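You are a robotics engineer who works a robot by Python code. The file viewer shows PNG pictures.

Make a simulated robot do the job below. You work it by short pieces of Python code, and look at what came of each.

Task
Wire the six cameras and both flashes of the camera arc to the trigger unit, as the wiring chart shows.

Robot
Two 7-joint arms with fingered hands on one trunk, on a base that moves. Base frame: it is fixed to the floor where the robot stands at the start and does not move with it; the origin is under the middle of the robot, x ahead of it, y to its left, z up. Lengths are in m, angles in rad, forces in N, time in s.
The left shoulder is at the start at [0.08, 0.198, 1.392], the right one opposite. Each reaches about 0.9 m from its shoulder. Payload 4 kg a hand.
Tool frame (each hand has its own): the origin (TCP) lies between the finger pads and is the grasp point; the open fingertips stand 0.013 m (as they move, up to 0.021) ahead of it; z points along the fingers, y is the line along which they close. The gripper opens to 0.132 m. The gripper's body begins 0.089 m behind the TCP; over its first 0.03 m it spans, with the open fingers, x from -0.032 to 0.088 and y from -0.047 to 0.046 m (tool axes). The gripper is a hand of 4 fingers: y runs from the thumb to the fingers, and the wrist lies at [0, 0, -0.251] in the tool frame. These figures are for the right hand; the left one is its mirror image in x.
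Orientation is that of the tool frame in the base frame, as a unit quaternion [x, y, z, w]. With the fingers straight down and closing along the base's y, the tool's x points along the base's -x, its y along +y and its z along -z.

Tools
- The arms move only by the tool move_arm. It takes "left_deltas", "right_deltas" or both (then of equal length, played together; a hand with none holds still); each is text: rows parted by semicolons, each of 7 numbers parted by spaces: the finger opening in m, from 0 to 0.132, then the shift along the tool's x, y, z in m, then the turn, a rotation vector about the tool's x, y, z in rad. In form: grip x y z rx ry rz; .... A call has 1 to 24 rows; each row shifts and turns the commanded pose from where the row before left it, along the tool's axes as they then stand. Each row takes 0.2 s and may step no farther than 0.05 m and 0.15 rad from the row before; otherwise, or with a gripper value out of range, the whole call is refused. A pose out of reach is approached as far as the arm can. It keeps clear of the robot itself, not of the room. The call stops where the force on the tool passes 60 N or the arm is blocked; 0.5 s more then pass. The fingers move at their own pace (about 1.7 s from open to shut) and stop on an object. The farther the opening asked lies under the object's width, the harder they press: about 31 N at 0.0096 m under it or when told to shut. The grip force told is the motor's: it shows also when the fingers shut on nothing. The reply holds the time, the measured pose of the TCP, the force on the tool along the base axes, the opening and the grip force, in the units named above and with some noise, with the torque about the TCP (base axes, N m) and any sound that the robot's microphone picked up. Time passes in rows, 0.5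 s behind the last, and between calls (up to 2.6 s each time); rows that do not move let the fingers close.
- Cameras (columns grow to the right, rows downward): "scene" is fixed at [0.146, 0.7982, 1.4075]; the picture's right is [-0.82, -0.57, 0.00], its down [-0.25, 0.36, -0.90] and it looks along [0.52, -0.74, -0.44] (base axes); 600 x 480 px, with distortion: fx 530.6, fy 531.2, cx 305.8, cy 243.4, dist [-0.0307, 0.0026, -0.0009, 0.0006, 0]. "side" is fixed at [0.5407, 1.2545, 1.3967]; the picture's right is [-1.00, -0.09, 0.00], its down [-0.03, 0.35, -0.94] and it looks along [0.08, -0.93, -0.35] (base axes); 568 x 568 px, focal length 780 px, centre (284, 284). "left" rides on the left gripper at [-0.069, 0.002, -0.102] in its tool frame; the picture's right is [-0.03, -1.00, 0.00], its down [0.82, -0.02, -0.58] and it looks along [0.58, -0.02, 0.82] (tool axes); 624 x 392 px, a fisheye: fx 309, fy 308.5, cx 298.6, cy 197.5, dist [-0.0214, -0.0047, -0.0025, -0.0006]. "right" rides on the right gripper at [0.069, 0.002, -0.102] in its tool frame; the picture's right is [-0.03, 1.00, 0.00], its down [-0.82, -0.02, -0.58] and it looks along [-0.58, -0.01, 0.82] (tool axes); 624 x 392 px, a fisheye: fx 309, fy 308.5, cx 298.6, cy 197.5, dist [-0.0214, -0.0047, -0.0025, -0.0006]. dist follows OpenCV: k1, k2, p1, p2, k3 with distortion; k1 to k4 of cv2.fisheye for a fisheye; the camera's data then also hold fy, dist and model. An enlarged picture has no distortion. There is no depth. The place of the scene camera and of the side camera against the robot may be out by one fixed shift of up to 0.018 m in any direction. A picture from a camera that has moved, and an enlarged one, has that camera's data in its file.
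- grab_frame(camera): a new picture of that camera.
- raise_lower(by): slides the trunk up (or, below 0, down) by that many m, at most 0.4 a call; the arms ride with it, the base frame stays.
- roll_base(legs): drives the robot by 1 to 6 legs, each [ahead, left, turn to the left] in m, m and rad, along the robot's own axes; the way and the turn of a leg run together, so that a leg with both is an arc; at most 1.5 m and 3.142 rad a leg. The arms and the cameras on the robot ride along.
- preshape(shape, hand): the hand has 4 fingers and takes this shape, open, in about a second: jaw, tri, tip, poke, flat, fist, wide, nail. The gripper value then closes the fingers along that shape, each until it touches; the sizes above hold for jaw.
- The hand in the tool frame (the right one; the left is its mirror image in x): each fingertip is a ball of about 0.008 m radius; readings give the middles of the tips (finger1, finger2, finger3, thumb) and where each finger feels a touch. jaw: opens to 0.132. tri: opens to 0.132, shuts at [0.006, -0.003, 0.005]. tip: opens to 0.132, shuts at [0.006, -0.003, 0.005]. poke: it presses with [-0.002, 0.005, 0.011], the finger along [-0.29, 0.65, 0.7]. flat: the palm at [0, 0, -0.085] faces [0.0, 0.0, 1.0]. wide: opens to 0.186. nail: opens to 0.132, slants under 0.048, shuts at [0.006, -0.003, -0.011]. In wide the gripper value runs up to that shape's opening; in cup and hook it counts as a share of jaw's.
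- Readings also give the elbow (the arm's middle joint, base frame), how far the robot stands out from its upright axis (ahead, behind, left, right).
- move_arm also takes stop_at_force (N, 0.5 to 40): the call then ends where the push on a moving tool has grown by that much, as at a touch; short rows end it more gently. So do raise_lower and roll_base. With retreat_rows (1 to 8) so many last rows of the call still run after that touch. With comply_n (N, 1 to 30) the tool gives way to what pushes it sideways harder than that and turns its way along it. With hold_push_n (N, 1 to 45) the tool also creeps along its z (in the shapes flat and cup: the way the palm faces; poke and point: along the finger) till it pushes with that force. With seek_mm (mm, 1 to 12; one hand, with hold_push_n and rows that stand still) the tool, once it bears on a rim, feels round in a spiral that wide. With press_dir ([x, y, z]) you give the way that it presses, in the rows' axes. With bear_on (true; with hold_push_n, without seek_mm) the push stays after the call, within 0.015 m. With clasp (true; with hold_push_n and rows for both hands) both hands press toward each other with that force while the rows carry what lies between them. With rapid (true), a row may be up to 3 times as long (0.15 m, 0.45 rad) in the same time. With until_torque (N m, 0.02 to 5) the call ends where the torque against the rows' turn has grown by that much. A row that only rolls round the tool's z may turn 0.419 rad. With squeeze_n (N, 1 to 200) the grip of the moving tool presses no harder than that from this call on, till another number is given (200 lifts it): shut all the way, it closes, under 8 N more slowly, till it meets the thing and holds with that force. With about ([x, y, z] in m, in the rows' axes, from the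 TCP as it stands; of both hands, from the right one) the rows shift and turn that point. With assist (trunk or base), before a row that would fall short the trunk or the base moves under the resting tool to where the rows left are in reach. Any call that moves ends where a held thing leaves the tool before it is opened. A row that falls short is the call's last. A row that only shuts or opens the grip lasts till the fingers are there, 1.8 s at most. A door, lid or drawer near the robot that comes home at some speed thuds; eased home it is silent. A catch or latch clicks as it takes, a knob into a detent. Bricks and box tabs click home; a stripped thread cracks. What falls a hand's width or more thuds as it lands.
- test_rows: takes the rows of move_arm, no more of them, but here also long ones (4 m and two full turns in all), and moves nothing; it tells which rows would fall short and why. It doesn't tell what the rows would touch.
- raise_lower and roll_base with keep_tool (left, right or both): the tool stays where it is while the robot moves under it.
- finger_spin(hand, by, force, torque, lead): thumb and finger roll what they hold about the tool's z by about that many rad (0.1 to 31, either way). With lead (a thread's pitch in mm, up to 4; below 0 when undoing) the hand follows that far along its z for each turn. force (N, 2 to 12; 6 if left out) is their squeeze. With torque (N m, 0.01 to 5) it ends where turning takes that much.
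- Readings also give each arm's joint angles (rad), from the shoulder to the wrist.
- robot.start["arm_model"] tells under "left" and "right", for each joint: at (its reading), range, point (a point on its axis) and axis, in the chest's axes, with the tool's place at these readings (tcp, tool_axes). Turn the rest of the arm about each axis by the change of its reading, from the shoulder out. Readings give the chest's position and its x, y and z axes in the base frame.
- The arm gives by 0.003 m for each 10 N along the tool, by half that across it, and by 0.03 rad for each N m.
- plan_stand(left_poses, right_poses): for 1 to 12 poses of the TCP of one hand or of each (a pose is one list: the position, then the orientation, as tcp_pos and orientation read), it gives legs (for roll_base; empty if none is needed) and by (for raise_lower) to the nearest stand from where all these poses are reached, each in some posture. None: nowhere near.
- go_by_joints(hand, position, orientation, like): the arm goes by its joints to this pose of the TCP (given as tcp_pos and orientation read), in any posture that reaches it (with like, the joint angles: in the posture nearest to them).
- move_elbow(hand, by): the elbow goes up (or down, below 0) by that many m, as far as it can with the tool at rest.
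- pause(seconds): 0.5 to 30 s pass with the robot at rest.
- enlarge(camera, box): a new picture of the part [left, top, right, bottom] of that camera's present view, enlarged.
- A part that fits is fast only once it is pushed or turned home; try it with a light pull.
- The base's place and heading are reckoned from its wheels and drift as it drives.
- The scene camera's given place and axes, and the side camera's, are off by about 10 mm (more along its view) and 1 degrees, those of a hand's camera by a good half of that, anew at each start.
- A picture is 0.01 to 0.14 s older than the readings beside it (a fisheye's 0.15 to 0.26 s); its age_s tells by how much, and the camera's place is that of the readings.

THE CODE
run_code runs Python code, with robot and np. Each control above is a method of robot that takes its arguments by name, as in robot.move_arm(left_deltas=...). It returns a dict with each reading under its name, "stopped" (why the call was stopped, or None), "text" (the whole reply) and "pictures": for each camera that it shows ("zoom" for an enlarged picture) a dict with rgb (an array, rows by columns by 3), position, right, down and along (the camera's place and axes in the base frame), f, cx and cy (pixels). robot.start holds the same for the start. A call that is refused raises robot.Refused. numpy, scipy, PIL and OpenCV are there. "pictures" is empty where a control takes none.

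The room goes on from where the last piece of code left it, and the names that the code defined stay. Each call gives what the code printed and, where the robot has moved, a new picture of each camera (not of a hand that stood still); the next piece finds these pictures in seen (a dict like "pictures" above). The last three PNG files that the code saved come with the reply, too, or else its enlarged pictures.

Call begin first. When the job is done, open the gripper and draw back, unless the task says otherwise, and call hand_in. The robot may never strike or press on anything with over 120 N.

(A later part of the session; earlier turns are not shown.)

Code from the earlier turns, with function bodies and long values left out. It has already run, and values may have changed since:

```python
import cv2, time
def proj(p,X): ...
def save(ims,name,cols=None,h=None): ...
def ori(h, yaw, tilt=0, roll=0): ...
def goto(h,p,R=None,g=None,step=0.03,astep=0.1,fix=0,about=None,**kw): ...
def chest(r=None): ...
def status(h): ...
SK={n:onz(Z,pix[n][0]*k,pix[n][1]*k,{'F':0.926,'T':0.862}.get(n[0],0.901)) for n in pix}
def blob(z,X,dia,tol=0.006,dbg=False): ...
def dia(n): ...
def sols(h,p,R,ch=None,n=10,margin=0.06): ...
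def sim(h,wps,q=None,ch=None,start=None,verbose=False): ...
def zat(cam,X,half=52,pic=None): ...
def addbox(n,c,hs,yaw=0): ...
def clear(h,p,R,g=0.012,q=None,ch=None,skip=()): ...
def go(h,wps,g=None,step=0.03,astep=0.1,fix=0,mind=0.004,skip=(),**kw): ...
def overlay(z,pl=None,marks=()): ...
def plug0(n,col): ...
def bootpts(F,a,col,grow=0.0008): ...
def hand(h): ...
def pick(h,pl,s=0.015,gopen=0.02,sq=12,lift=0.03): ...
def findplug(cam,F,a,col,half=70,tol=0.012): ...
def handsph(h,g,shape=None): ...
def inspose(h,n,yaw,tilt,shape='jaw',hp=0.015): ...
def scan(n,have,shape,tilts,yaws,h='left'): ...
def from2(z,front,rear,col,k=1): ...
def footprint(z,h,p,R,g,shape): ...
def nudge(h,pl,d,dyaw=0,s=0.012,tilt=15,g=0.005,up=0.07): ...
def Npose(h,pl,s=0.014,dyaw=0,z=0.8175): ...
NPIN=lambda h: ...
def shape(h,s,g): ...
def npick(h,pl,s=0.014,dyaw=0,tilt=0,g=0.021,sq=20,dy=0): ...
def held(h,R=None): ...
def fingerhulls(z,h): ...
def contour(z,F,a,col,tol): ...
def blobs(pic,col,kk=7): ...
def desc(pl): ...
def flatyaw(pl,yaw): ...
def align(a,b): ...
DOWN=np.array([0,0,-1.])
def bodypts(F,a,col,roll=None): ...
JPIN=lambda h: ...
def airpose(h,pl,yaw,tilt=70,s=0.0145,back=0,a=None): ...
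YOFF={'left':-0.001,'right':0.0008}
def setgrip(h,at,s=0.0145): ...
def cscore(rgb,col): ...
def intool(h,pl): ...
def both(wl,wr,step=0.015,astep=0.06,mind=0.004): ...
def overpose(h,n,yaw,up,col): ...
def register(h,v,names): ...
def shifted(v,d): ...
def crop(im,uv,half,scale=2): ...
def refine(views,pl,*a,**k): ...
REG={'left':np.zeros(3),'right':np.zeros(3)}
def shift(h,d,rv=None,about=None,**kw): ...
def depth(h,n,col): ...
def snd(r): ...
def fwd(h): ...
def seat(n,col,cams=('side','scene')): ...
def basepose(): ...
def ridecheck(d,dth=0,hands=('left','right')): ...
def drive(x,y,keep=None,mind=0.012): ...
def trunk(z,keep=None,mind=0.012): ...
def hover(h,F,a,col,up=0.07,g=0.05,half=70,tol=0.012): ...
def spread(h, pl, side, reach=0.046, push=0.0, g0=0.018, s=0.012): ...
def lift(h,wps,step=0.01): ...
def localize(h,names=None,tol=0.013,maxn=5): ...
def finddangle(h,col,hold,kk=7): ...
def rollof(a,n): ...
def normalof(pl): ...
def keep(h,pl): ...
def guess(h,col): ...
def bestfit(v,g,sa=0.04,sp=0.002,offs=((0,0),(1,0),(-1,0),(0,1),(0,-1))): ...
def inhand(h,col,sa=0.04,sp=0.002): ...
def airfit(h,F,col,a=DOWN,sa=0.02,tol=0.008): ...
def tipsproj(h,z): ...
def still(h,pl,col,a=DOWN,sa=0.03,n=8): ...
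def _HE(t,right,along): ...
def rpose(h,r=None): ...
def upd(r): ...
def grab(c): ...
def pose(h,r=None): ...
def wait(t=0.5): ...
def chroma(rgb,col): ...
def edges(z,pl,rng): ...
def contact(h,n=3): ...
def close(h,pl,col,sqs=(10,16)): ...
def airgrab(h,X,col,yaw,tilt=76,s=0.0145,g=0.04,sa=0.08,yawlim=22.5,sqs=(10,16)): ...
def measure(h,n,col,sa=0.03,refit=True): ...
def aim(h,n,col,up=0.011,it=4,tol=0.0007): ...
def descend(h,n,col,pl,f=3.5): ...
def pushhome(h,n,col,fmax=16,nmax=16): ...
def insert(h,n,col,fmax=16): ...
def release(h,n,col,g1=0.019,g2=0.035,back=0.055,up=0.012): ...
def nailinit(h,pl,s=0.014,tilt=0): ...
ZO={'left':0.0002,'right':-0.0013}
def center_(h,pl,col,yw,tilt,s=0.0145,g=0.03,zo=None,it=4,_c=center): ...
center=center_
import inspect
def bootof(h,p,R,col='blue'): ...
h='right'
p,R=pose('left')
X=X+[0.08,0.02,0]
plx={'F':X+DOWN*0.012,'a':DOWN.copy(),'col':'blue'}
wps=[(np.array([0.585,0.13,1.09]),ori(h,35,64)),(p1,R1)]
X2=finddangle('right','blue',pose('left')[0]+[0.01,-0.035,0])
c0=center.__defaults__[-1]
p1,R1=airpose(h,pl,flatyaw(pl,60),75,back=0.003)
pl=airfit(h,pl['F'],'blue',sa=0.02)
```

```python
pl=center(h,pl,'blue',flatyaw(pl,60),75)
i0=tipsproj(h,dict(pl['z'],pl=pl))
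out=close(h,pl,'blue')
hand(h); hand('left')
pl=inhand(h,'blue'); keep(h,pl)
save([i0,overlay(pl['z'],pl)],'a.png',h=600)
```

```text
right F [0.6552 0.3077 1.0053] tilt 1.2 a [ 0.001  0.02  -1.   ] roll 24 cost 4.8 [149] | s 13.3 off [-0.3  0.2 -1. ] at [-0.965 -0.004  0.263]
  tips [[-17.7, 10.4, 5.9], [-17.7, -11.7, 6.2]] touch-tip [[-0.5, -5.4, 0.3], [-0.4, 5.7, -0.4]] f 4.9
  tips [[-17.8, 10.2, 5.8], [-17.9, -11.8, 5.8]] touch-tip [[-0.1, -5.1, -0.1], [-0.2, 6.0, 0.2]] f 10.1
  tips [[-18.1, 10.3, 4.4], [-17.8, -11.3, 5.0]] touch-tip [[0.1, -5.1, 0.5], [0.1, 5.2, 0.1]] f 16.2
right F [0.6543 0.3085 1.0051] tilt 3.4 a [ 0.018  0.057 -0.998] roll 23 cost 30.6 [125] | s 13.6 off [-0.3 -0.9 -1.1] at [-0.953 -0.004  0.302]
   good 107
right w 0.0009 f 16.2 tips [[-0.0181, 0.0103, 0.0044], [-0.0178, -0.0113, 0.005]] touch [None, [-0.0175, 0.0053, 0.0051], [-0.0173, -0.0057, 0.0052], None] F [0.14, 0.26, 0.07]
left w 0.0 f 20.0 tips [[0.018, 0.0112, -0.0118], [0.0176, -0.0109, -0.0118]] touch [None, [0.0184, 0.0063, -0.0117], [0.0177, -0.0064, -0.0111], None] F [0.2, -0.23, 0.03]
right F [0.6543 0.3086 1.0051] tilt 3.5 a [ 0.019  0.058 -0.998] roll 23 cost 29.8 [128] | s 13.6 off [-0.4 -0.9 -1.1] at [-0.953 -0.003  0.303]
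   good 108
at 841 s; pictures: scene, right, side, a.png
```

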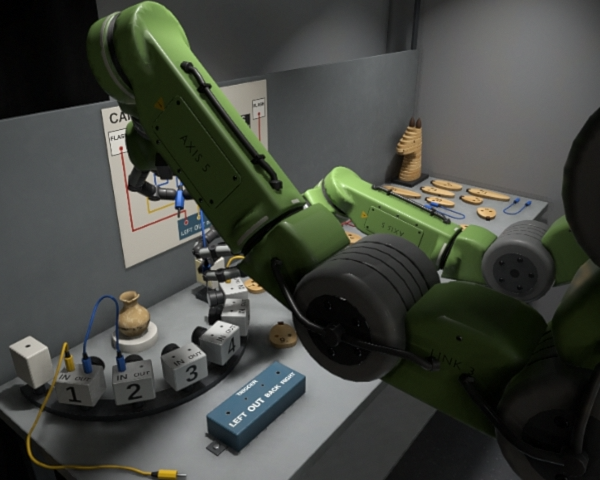

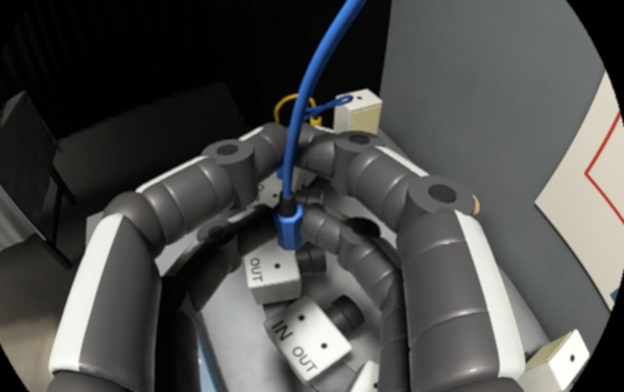

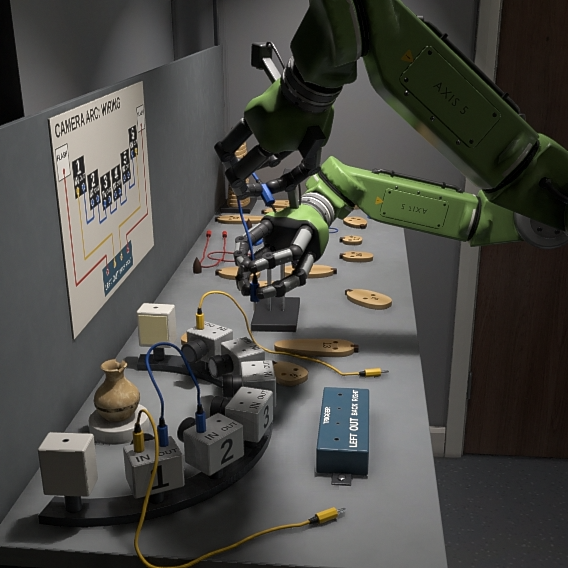

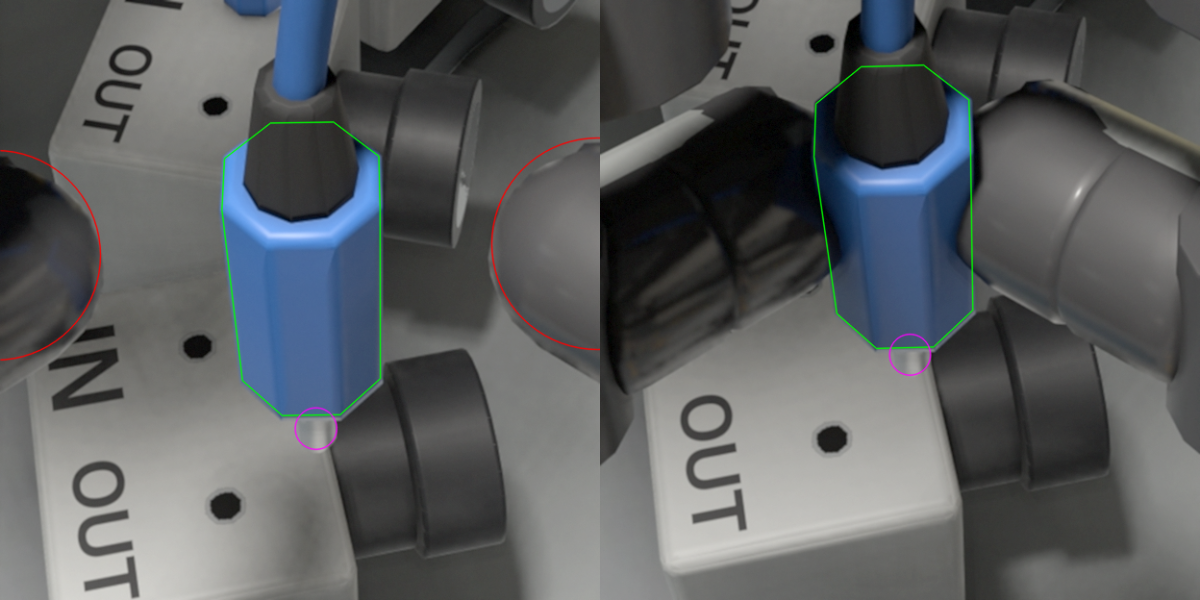

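```python
localize('right')
po,Ro=overpose('right','2O',45,0.013,'blue')[:2]
ps,Rs=overpose('right','2O',45,-0.0138,'blue')[:2]
print(po, clear('right',ps,Rs,0.003), clear('right',ps,Rs,0.019), clear('right',ps,Rs,0.019,skip=('cabA',)))
pL,RL_=pose('left'); pR,RR_=pose('right')
print(pL-pR)
off=np.array([-0.02,0.045,0.118])
wr=[(np.array([0.66,0.37,1.02]),ori('right',55,73)),(po+[-0.012,-0.012,0.02],Ro),(po,Ro)]
wl=[(wr[0][0]+[-0.012,0.042,0.125],RL_),(wr[1][0]+off,RL_),(po+off,RL_)]
print(sim('right',wr+[(ps,Rs)],verbose=True)[:2],sim('left',wl,verbose=True)[:2])
print([clear('left',p,R,0.003) for p,R in wl],[clear('right',p,R,0.003) for p,R in wr])
```

```text
localize ['2O', '3O', 'FL', '4I', '4O'] shift mm [-1.8 -3.5  0. ] rot 0.58 res 0.52 total rot 0.73
[0.686  0.427  0.9584] (-0.0047, 'cabA', 39) (-0.002, 'cabA', 39) (0.0057, 'cam2', 0)
[-0.0074  0.0375  0.1314]
   0.0 [-0.2  -0.09  0.78  1.1   1.25 -1.04  0.85]
   0.0 [-0.38 -0.05  0.72  1.01  0.9  -0.65  0.96]
   0.0 [-0.39  0.05  0.62  0.94  0.94 -0.59  0.88]
   0.0 [-0.39  0.1   0.51  0.93  1.02 -0.53  0.76]
   0.0 [ 0.13  0.07  1.31  0.86  1.38 -2.19  1.59]
   0.0 [ 0.23  0.07  1.2   0.86  1.38 -2.12  1.42]
   0.0 [ 0.25  0.11  1.14  0.82  1.35 -2.07  1.34]
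(np.float64(0.0), np.float64(0.14)) (np.float64(0.0), np.float64(0.06))
[(0.1109, 'cabA', 17), (0.0641, 'cabA', 17), (0.045, 'cabA', 15)] [(0.0498, 'cabA', 26), (0.0065, 'cabA', 39), (-0.0064, 'cabA', 39)]
at 841 s; pictures: 1467_zoom.png, 1468_zoom.png, 1469_zoom.png
```

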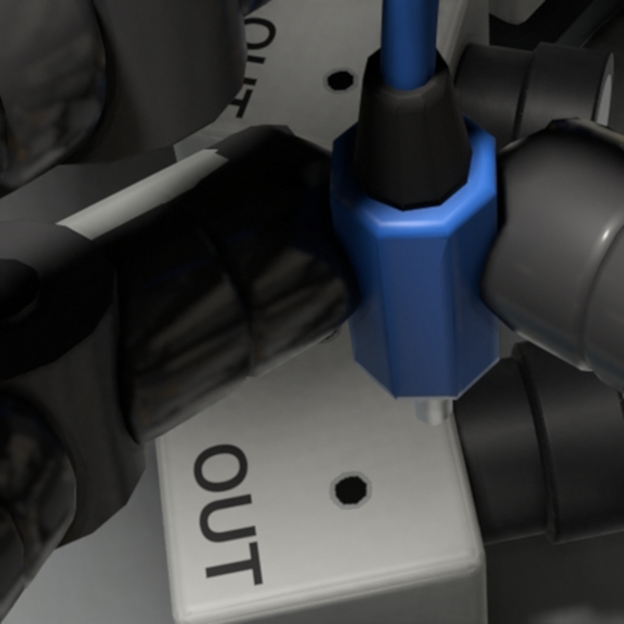

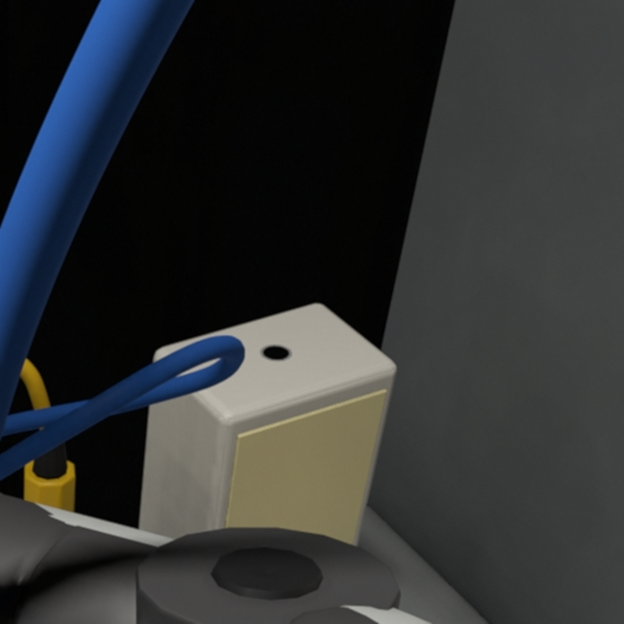

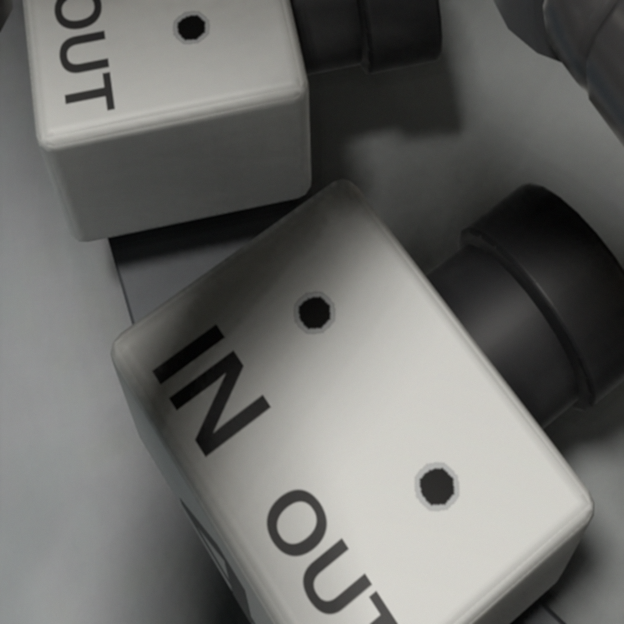

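```python
addbox('cabA',[0.748,0.462,0.98],[0.025,0.03,0.035])
both(wl,wr)
hand('left');hand('right')
wait(0.5)
pl=measure('right','2O','blue')
save([overlay(pl['z'],pl,[SK['2O']]),zat('side',SK['2O']+[0,0,0.07],130)],'a.png',h=600)
```

```text
left w 0.0 f 19.6 tips [[0.018, 0.0112, -0.0118], [0.0176, -0.0109, -0.0118]] touch [None, [0.0179, 0.0061, -0.012], [0.0181, -0.0054, -0.0119], None] F [-0.3, 0.1, -0.8]
right w 0.0009 f 16.1 tips [[-0.0181, 0.0103, 0.0044], [-0.0178, -0.0113, 0.005]] touch [None, [-0.0189, 0.005, 0.0053], [-0.018, -0.0061, 0.0053], None] F [-0.3, 0.4, -0.4]
  socket not seen
right F [0.6848 0.424  0.9268] tilt 0.5 a [ 0.008  0.003 -1.   ] roll 45 cost 27.1 [125] | s 13.6 off [-0.4 -0.8 -1.1] at [-0.951 -0.001  0.309]
  reg [0. 0. 0.] tip-socket mm [ 0.8 -2.2 13.6] tilt 0.5
at 845 s; pictures: scene, right, left, side, a.png
```

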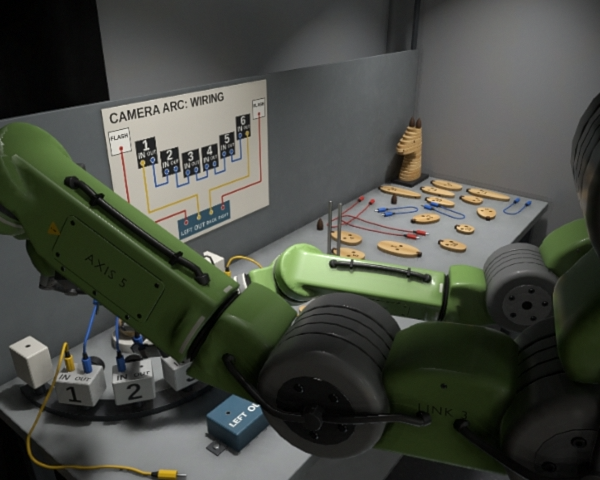

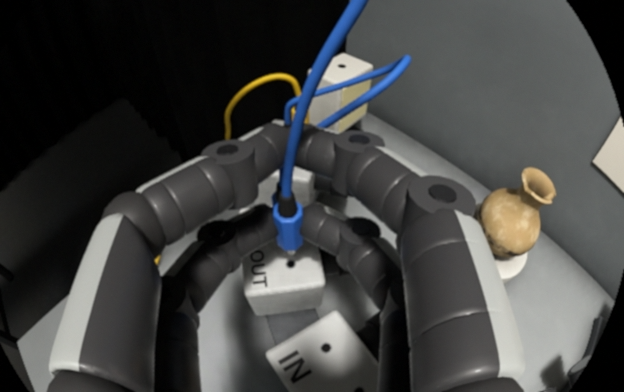

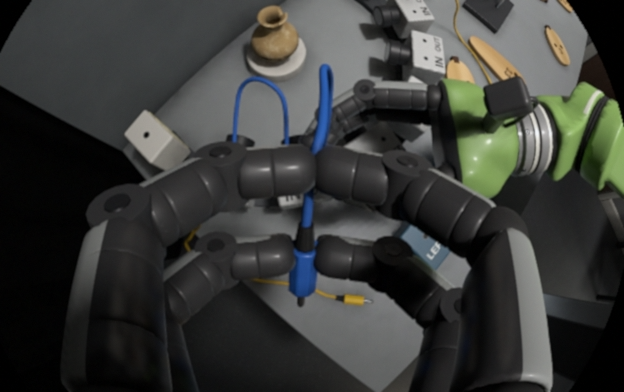

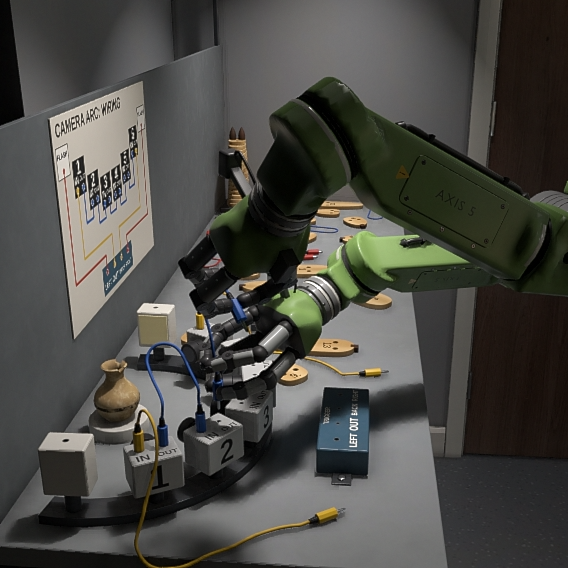

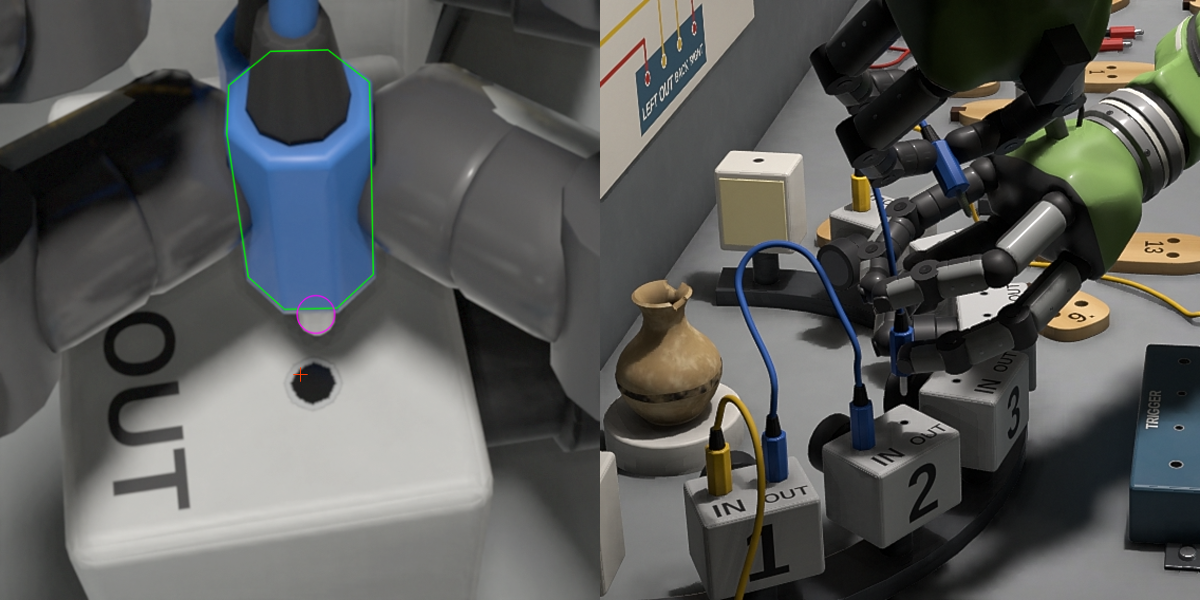

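```python
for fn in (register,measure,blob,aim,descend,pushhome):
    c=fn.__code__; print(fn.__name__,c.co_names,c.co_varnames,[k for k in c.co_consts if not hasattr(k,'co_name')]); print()
v=pl['z']; print(v['rgb'].shape, REG)
try: print(register('right',v,['2O']))
except Exception as e: print('E',e)
try: print(register('right',v,['2O','2I']))
except Exception as e: print('E',e)
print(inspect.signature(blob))
```

```text
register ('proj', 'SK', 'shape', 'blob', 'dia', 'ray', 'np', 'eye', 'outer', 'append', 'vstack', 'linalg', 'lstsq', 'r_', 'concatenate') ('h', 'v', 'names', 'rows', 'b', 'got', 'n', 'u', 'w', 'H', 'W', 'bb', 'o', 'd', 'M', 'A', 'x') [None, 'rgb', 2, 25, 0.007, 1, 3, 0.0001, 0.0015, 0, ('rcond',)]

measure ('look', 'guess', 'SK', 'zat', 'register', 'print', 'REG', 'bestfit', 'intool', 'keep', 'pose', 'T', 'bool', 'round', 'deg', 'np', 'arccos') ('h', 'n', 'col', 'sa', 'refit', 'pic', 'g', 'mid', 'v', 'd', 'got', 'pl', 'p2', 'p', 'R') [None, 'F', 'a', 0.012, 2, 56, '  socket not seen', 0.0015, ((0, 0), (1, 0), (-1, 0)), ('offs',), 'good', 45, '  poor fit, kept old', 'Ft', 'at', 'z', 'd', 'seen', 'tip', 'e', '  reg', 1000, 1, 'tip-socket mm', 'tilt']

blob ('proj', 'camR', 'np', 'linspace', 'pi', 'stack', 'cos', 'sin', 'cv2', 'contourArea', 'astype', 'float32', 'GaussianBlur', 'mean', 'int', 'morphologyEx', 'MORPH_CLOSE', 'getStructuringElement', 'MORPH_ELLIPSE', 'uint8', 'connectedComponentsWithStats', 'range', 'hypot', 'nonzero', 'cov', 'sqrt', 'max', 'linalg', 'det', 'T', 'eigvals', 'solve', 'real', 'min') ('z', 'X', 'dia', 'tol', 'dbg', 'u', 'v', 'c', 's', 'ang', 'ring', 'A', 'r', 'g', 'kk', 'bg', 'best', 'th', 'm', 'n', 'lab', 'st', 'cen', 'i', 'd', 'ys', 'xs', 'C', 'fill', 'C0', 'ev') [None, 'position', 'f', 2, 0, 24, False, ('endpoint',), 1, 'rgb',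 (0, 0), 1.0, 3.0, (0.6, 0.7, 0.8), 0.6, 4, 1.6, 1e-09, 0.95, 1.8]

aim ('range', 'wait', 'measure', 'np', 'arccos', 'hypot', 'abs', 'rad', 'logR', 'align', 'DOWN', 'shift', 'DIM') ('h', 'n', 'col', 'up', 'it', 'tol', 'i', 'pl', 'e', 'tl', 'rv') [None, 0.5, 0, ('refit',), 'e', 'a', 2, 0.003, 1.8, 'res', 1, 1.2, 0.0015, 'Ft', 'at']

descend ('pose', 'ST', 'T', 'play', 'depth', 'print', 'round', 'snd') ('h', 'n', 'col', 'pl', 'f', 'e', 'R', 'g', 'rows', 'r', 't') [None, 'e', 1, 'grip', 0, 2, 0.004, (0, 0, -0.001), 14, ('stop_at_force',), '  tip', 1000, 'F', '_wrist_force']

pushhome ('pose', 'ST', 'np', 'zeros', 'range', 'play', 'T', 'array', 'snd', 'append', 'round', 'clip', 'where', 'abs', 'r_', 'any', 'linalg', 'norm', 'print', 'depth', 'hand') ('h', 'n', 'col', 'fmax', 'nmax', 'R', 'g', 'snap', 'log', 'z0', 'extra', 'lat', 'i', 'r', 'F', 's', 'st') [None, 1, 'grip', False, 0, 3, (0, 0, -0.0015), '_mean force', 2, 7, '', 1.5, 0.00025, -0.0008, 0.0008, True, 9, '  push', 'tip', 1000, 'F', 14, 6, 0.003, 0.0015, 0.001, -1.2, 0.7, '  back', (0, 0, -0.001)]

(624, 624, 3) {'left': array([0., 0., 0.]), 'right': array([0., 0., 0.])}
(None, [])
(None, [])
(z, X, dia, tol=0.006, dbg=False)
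at 845 s; pictures: none, as the robot has not moved
```

```python
print(dia('2O'))
print(blob(v,SK['2O'],dia('2O'),0.007,True))
for d in (0.004,0.0045,0.005,0.0055): print(d,blob(v,SK['2O'],d,0.007))
```

```text
0.0046
None
0.004 None
0.0045 None
0.005 None
0.0055 None
at 845 s; pictures: none, as the robot has not moved
```

```python
blob_old=blob
v3=zat('right',SK['3I'],56); print('old',blob_old(v3,SK['3I'],dia('3I'),0.007))
def blob2(z,X,dia,tol=0.006):
    g=cv2.GaussianBlur(z['rgb'].astype(np.float32).mean(2),(0,0),1.0)
    ang=np.linspace(0,2*np.pi,24,endpoint=False); ring=np.stack([np.cos(ang),np.sin(ang),0*ang],1)*dia/2
    c=proj(z,X); E=proj(z,X+ring)-c
    s=z['f']/((X-z['position'])@z['along']); r=int(np.abs(E).max()*1.9)+2
    def disk(k):
        m=np.zeros((2*r+1,2*r+1),np.uint8); cv2.fillConvexPoly(m,np.round((E*k+r)*16).astype(np.int32),255,cv2.LINE_AA,4); return m.astype(np.float32)/255
    T=(1-disk(0.9)); M=disk(1.7)
    gi=cv2.filter2D(g,-1,disk(0.75)/disk(0.75).sum()); ro=disk(1.7)-disk(1.15); go_=cv2.filter2D(g,-1,ro/ro.sum())
    sc=(go_-gi)/(go_+15)
    yy,xx=np.mgrid[:g.shape[0],:g.shape[1]]; sc[np.hypot(xx-c[0],yy-c[1])>tol*s]=-1
    iy,ix=np.unravel_index(sc.argmax(),sc.shape)
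    if sc[iy,ix]<0.35: return None
    th=(gi[iy,ix]+go_[iy,ix])/2; m=np.zeros(g.shape,np.uint8); cv2.fillConvexPoly(m,np.round(E*1.3+[ix,iy]).astype(np.int32),1)
    ys,xs=np.nonzero((g<th)&(m>0)); A=cv2.contourArea(E.astype(np.float32))
    if not 0.45<len(xs)/A<1.45: return None
    return float(xs.mean()),float(ys.mean()),float(sc[iy,ix]),len(xs)/A
print('new',blob2(v3,SK['3I'],dia('3I'),0.007), blob2(v,SK['2O'],dia('2O'),0.007))
save([v3],'a.png',h=300)
```

```text
old (np.float64(0.0010387110822761064), array([307.4953, 332.3199]), np.float64(0.9558507936471496))
new (307.4003747657714, 332.4634603372892, 0.7402409911155701, 0.961858712332338) (325.93037135278513, 396.43236074270555, 0.8183020353317261, 0.9942448472829607)
at 845 s; pictures: a.png
```

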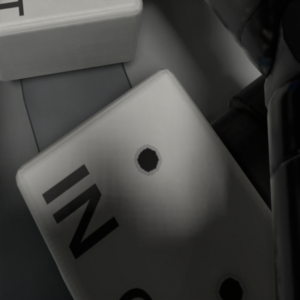

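```python
def blob(z,X,dia,tol=0.006,dbg=False):
    b=blob_old(z,X,dia,tol)
    if b is not None: return b
    b=blob2(z,X,dia,min(tol,0.006))
    if b is None or b[2]<0.5: return None
    s=z['f']/((X-z['position'])@z['along'])
    return (np.hypot(*(np.array(b[:2])-proj(z,X)))/s,np.array(b[:2]),b[3])
h='right'
ok,img=insert(h,'2O','blue')
print(ok); hand(h); hand('left')
save([img,zat(h,SK['2O']+[0,0,0.01],60)]+seat('2O','blue',('side',)),'a.png',h=450)
```

```text
right F [0.6848 0.424  0.9268] tilt 0.5 a [ 0.008  0.003 -1.   ] roll 45 cost 24.9 [125] | s 13.6 off [-0.3 -0.8 -1.1] at [-0.951 -0.001  0.309]
  reg [-0.4  1.4  0.4] tip-socket mm [ 0.4 -0.8 14. ] tilt 0.5
  reg [-1.3  1.3  0.1] tip-socket mm [ 0.2  0.4 10.3] tilt 0.5
STOPPED stopped in row 16 (right hand): the force on the tool changed by as much as was asked; the commanded pose now lies on the row's line, as far along as the tool got
  tip [-0.6  1.3 -6.7] F [0.2, -1.2, 1.4] []
  push [(np.float64(2.6), ''), (np.float64(2.9), ''), (np.float64(2.8), ''), (np.float64(4.2), ''), (np.float64(5.5), ''), (np.float64(7.1), ''), (np.float64(8.2), ''), (np.float64(9.1), ''), (np.float64(11.0), ''), (np.float64(10.7), 'snap'), (np.float64(9.8), '')] tip [ -0.    1.4 -16. ] F [-0.88 -0.38  9.8 ]
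  back [np.float64(6.2), np.float64(2.0), np.float64(0.1), np.float64(-1.4)] tip [ -0.4   1.5 -16.6] []
right w 0.001 f 16.6 tips [[-0.0181, 0.0103, 0.0044], [-0.0178, -0.0113, 0.005]] touch [None, [-0.0173, 0.0048, 0.0047], [-0.0178, -0.0062, 0.0045], None] F [0.08, -0.63, -1.44]
True
right w 0.001 f 15.5 tips [[-0.0181, 0.0103, 0.0044], [-0.0178, -0.0113, 0.005]] touch [None, [-0.0181, 0.0044, 0.0044], [-0.0179, -0.0057, 0.0053], None] F [1.0, -2.0, -1.2]
left w 0.0 f 20.1 tips [[0.018, 0.0112, -0.0118], [0.0176, -0.0109, -0.0118]] touch [None, [0.0187, 0.0063, -0.0127], [0.018, -0.0065, -0.0116], None] F [0.0, -0.1, -1.5]
at 861 s; pictures: scene, right, side, a.png
```

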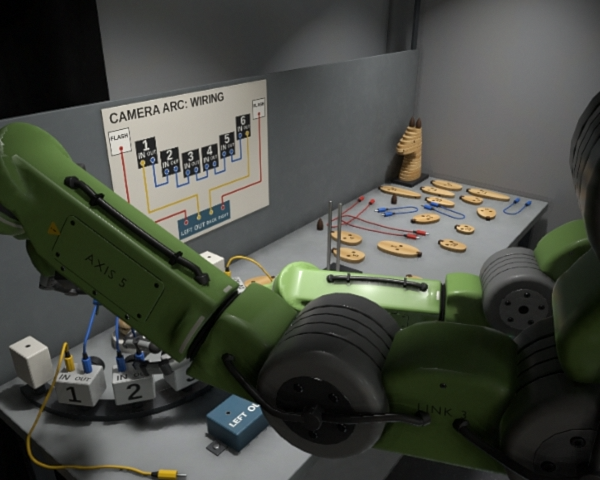

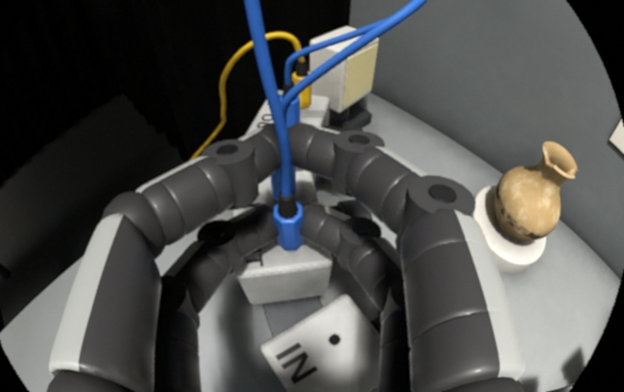

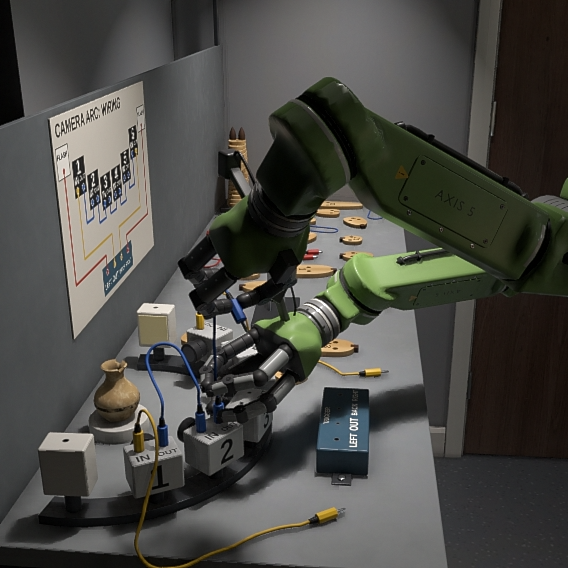

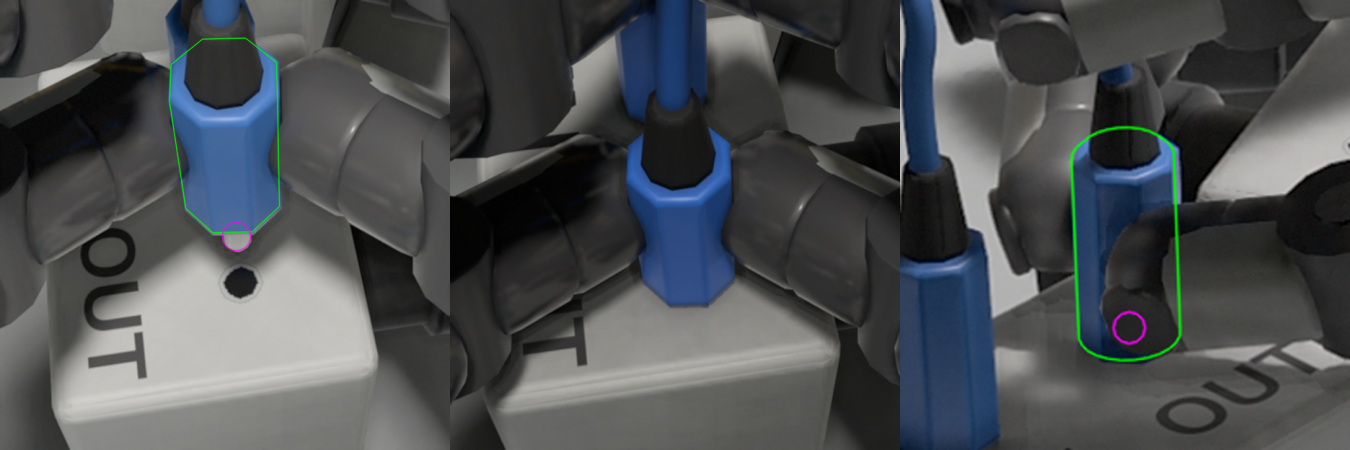

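```python
release('right','2O','blue')
p,R=pose('right')
go('right',[(p+[-0.025,-0.05,0.035],R),(np.array([0.61,0.16,1.06]),ori('right',35,65))],g=0.04)
h='left'
pl=inhand(h,'blue'); keep(h,pl)
ims=seat('2O','blue')+[overlay(pl['z'],pl)]
cp,cR=chest()
for by in (0.27,0.2,0.14):
  ch=(cp+[0,by-basepose()[1],0],cR)
  for yaw in (-20,-12,-5,5):
    p,R=overpose(h,'3I',yaw,-0.0138,'blue')[:2]
    ss=[s for s in sols(h,p,R,ch=ch)]
    print(by,yaw,clear(h,p,R,0.003),clear(h,p,R,0.019),[np.round(s[1] if isinstance(s,tuple) else s,2).tolist() for s in ss][:2])
save(ims,'a.png',h=450)
```

```text
released [0.2, 0.2, -0.3] []
left F [0.6423 0.4985 1.062 ] tilt 53.0 a [-0.508  0.617 -0.602] roll 44 cost 27.3 [103] | s 20.4 off [ 0.2 -0.2  2.1] at [ 0.996  0.012 -0.083]
   good 84
0.27 -20 (0.0009, 'plug2O', 17) (-0.0017, 'plug2O', 17) [[-0.03, -0.01, 0.06, 1.36, 2.31, -0.49, -0.49], [-0.03, -0.35, 0.92, 0.64, -0.86, 0.64, 2.06]]
0.27 -12 (0.0055, 'plug2O', 17) (0.004, 'plug2O', 17) [[-0.12, 0.02, -0.06, 1.45, 2.79, -0.3, -1.06], [-0.13, -0.37, 0.88, 0.73, -0.38, 0.5, 1.7]]
0.27 -5 (0.0098, 'plug2O', 17) (0.0091, 'plug2O', 17) [[-0.21, -0.03, 0.04, 1.4, -2.65, -0.31, -1.89], [-0.22, -0.02, 0.04, 1.4, 0.34, 0.31, 1.1]]
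0.27 5 (0.0117, 'cam3', 6) (0.0123, 'cam3', 5) [[-0.34, -0.12, 0.32, 1.18, -2.02, -0.57, -2.37], [-0.34, -0.05, 0.16, 1.28, 0.87, 0.55, 0.45]]
0.2 -20 (0.0009, 'plug2O', 17) (-0.0017, 'plug2O', 17) [[0.18, -0.08, 0.26, 1.2, 2.19, -0.71, -0.27], [0.18, -0.32, 0.92, 0.61, -1.15, 0.81, 2.23]]
0.2 -12 (0.0055, 'plug2O', 17) (0.004, 'plug2O', 17) [[0.09, -0.03, 0.05, 1.39, 2.33, -0.46, -0.53], [0.09, -0.38, 0.93, 0.67, -0.82, 0.62, 2.03]]
0.2 -5 (0.0098, 'plug2O', 17) (0.0091, 'plug2O', 17) [[-0.0, -0.0, -0.05, 1.47, 2.79, -0.3, -1.06], [-0.0, -0.39, 0.89, 0.75, -0.39, 0.5, 1.7]]
0.2 5 (0.0117, 'cam3', 6) (0.0123, 'cam3', 5) [[-0.13, -0.09, 0.15, 1.34, -2.38, -0.37, -2.12], [-0.13, -0.05, 0.07, 1.39, 0.59, 0.36, 0.81]]
0.14 -20 (0.0009, 'plug2O', 17) (-0.0017, 'plug2O', 17) [[0.34, -0.07, 0.36, 1.06, 2.17, -0.9, -0.16], [0.34, -0.24, 0.87, 0.58, -1.34, 0.97, 2.3]]
0.14 -12 (0.0055, 'plug2O', 17) (0.004, 'plug2O', 17) [[0.26, -0.07, 0.21, 1.25, 2.21, -0.65, -0.32], [0.26, -0.33, 0.93, 0.61, -1.08, 0.77, 2.19]]
0.14 -5 (0.0098, 'plug2O', 17) (0.0091, 'plug2O', 17) [[0.18, -0.02, 0.03, 1.4, 2.37, -0.44, -0.58], [0.18, -0.38, 0.93, 0.67, -0.77, 0.6, 2.0]]
0.14 5 (0.0117, 'cam3', 6) (0.0123, 'cam3', 5) [[0.05, -0.01, -0.02, 1.45, -0.02, 0.28, 1.46]]
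at 869 s; pictures: scene, right, side, a.png
```

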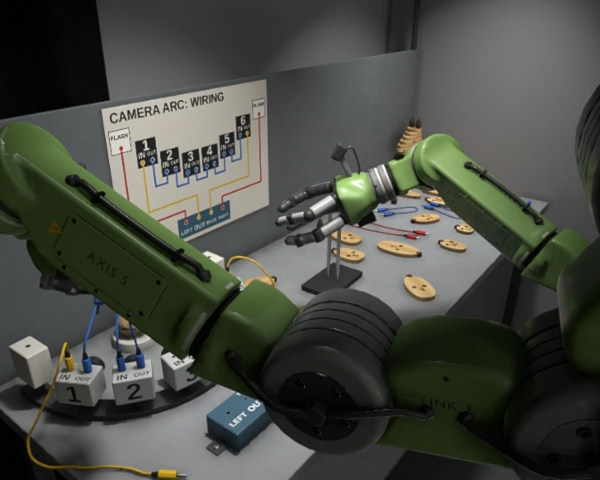

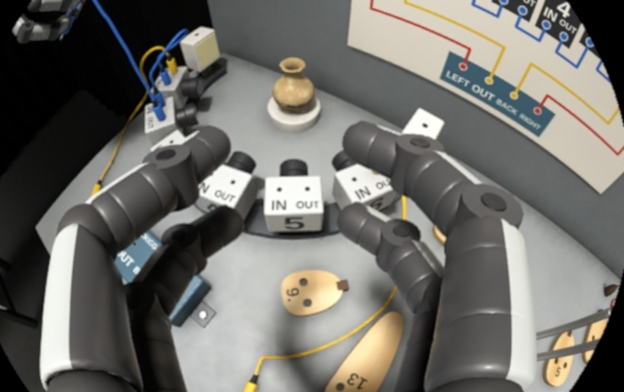

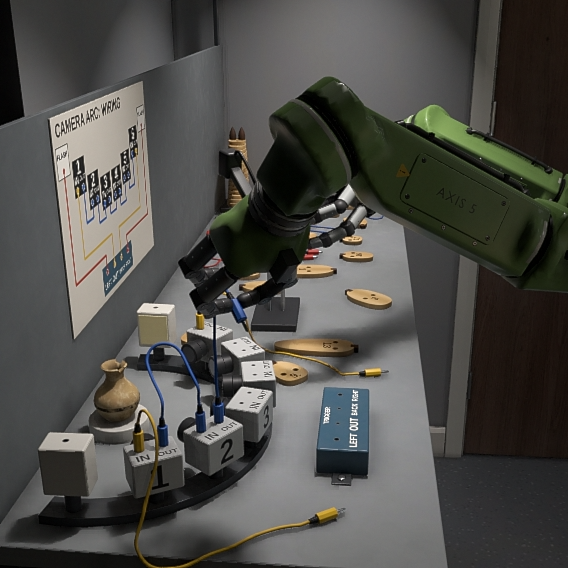

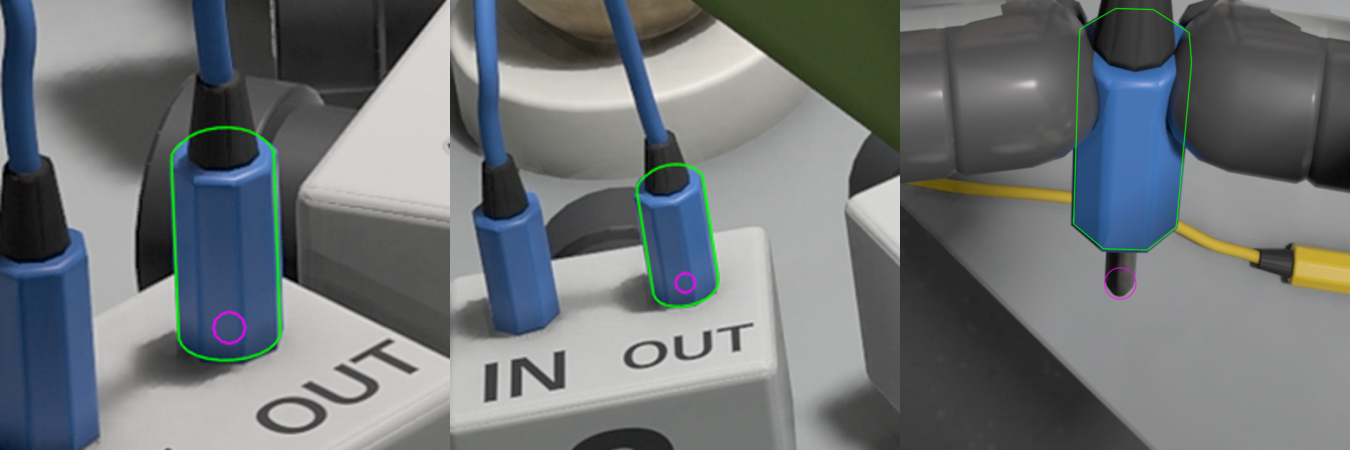

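```python
go('right',[(np.array([0.60,0.12,1.13]),ori('right',25,58))])
wps=[(np.array([0.655,0.445,1.05]),ori(h,-42,58))]
lift(h,wps,step=0.01)
drive(0.023,0.15,keep='left')
hand(h); status(h)
po,Ro=overpose(h,'3I',-12,0.013,'blue')[:2]; ps,Rs=overpose(h,'3I',-12,-0.0138,'blue')[:2]
wps=[(np.array([0.655,0.41,1.03]),ori(h,-28,75)),(po+[-0.006,0.002,0.035],ori(h,-15,90)),(po+[0,0,0.012],Ro)]
for p,R in wps: print(np.linalg.norm(bootof(h,p,R)-(SK['2O']+[0,0,0.038])),clear(h,p,R,0.003))
w=sim(h,wps+[(ps,Rs)],verbose=True); print(w[:2], clear(h,ps,Rs,0.003,q=w[2][-1]))
```

```text
left w 0.0 f 20.1 tips [[0.018, 0.0112, -0.0118], [0.0176, -0.0109, -0.0118]] touch [None, [0.0179, 0.0052, -0.0122], [0.0177, -0.0058, -0.0119], None] F [0.3, -0.9, -0.4]
base [0.024, 0.1497, 0.023] None
left w 0.0 f 20.2 tips [[0.018, 0.0112, -0.0118], [0.0176, -0.0109, -0.0118]] touch [None, [0.0184, 0.0059, -0.0124], [0.0178, -0.0057, -0.0116], None] F [-0.6, 0.0, 0.6]
left p [0.6534, 0.4507, 1.0498] q [0.527, 0.014, 1.016, 0.888, 1.538, -1.848, 1.031] F [-0.6, 0.0, 0.6] w 0.0 20.2 elbow [0.2383, 0.4332, 1.117] chest [0.0246, 0.1495, 1.3384]
0.10162178134618553 (0.0542, 'cabA', 17)
0.08018401326266382 (0.0419, 'boot2O', 17)
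0.06296953337578207 (0.0184, 'boot2O', 17)
   0.0 [ 0.44 -0.28  0.89  1.19  1.47 -1.26  0.78]
   0.0 [ 0.27 -0.28  0.54  1.35  1.67 -0.65  0.24]
   0.0 [ 0.22 -0.14  0.28  1.37  2.01 -0.55 -0.14]
   0.0 [ 0.22 -0.04  0.14  1.3   2.22 -0.61 -0.35]
(np.float64(0.0), np.float64(0.21)) (0.0055, 'plug2O', 17)
at 876 s; pictures: scene, right, left, side
```

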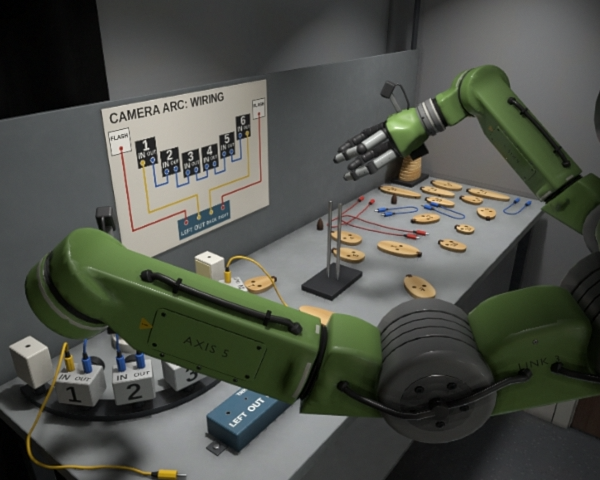

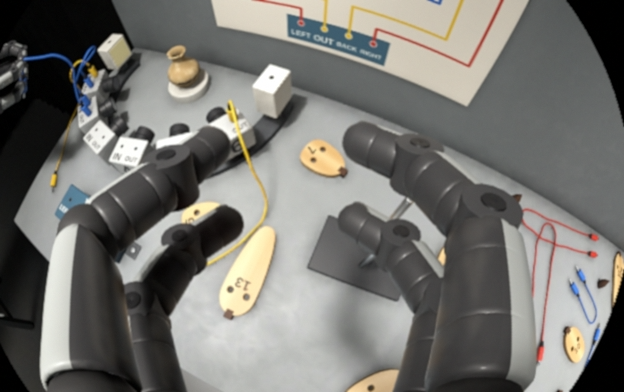

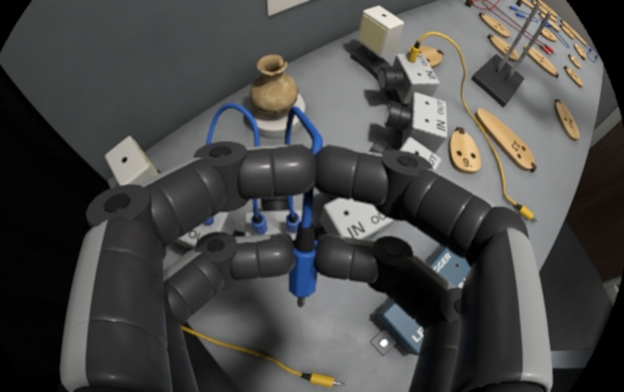

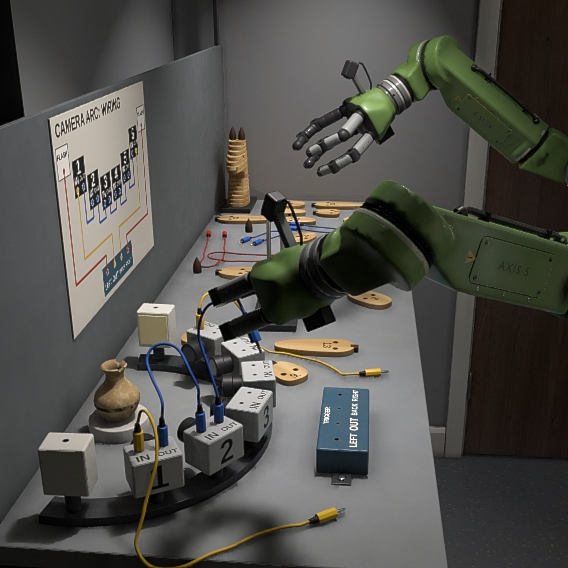

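```python
lift(h,wps[:2],step=0.012)
wait(0.5); localize(h)
pl=inhand(h,'blue'); keep(h,pl)
po,Ro=overpose(h,'3I',-12,0.013,'blue')[:2]
lift(h,[(po+[0,0,0.003],Ro)],step=0.008)
pl=aim(h,'3I','blue')
v=zat('side',pl['F']+[0,0,0.005],47)
save([overlay(pl['z'],pl),overlay(v,pl)],'a.png',h=600)
```

```text
left w 0.0 f 19.8 tips [[0.018, 0.0112, -0.0118], [0.0176, -0.0109, -0.0118]] touch [None, [0.0182, 0.0052, -0.0121], [0.0186, -0.0066, -0.0118], None] F [0.2, 0.5, -0.1]
localize ['3I', '3O', 'FL', '5I'] shift mm [-2.1  4.   0. ] rot -0.2 res 1.52 total rot 0.53
left F [0.6531 0.3849 0.9623] tilt 4.2 a [-0.066  0.031 -0.997] roll 14 cost 12.4 [83] | s 19.7 off [ 0.1 -0.1  1.5] at [ 0.998  0.008 -0.067]
   good 73
left w 0.0 f 20.1 tips [[0.018, 0.0112, -0.0118], [0.0176, -0.0109, -0.0118]] touch [None, [0.0186, 0.0054, -0.0119], [0.0185, -0.0064, -0.0119], None] F [0.0, 0.4, 0.0]
left F [0.6613 0.3853 0.9293] tilt 0.1 a [ 0.001  0.001 -1.   ] roll 11 cost 8.9 [77] | s 19.5 off [ 0.1 -0.2  1.2] at [ 0.997  0.012 -0.071]
  reg [-0.2  1.5 -0.5] tip-socket mm [-0.2  1.4 15.8] tilt 0.1
  reg [-0.7  1.6 -0.8] tip-socket mm [-1.2 -0.2 12.8] tilt 0.1
  reg [-0.4  2.1 -0.7] tip-socket mm [ 1.2  0.4 10.2] tilt 0.1
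  reg [-0.5  1.3 -0.6] tip-socket mm [ 0.6 -0.   9.5] tilt 0.0
at 885 s; pictures: scene, left, side, a.png
```

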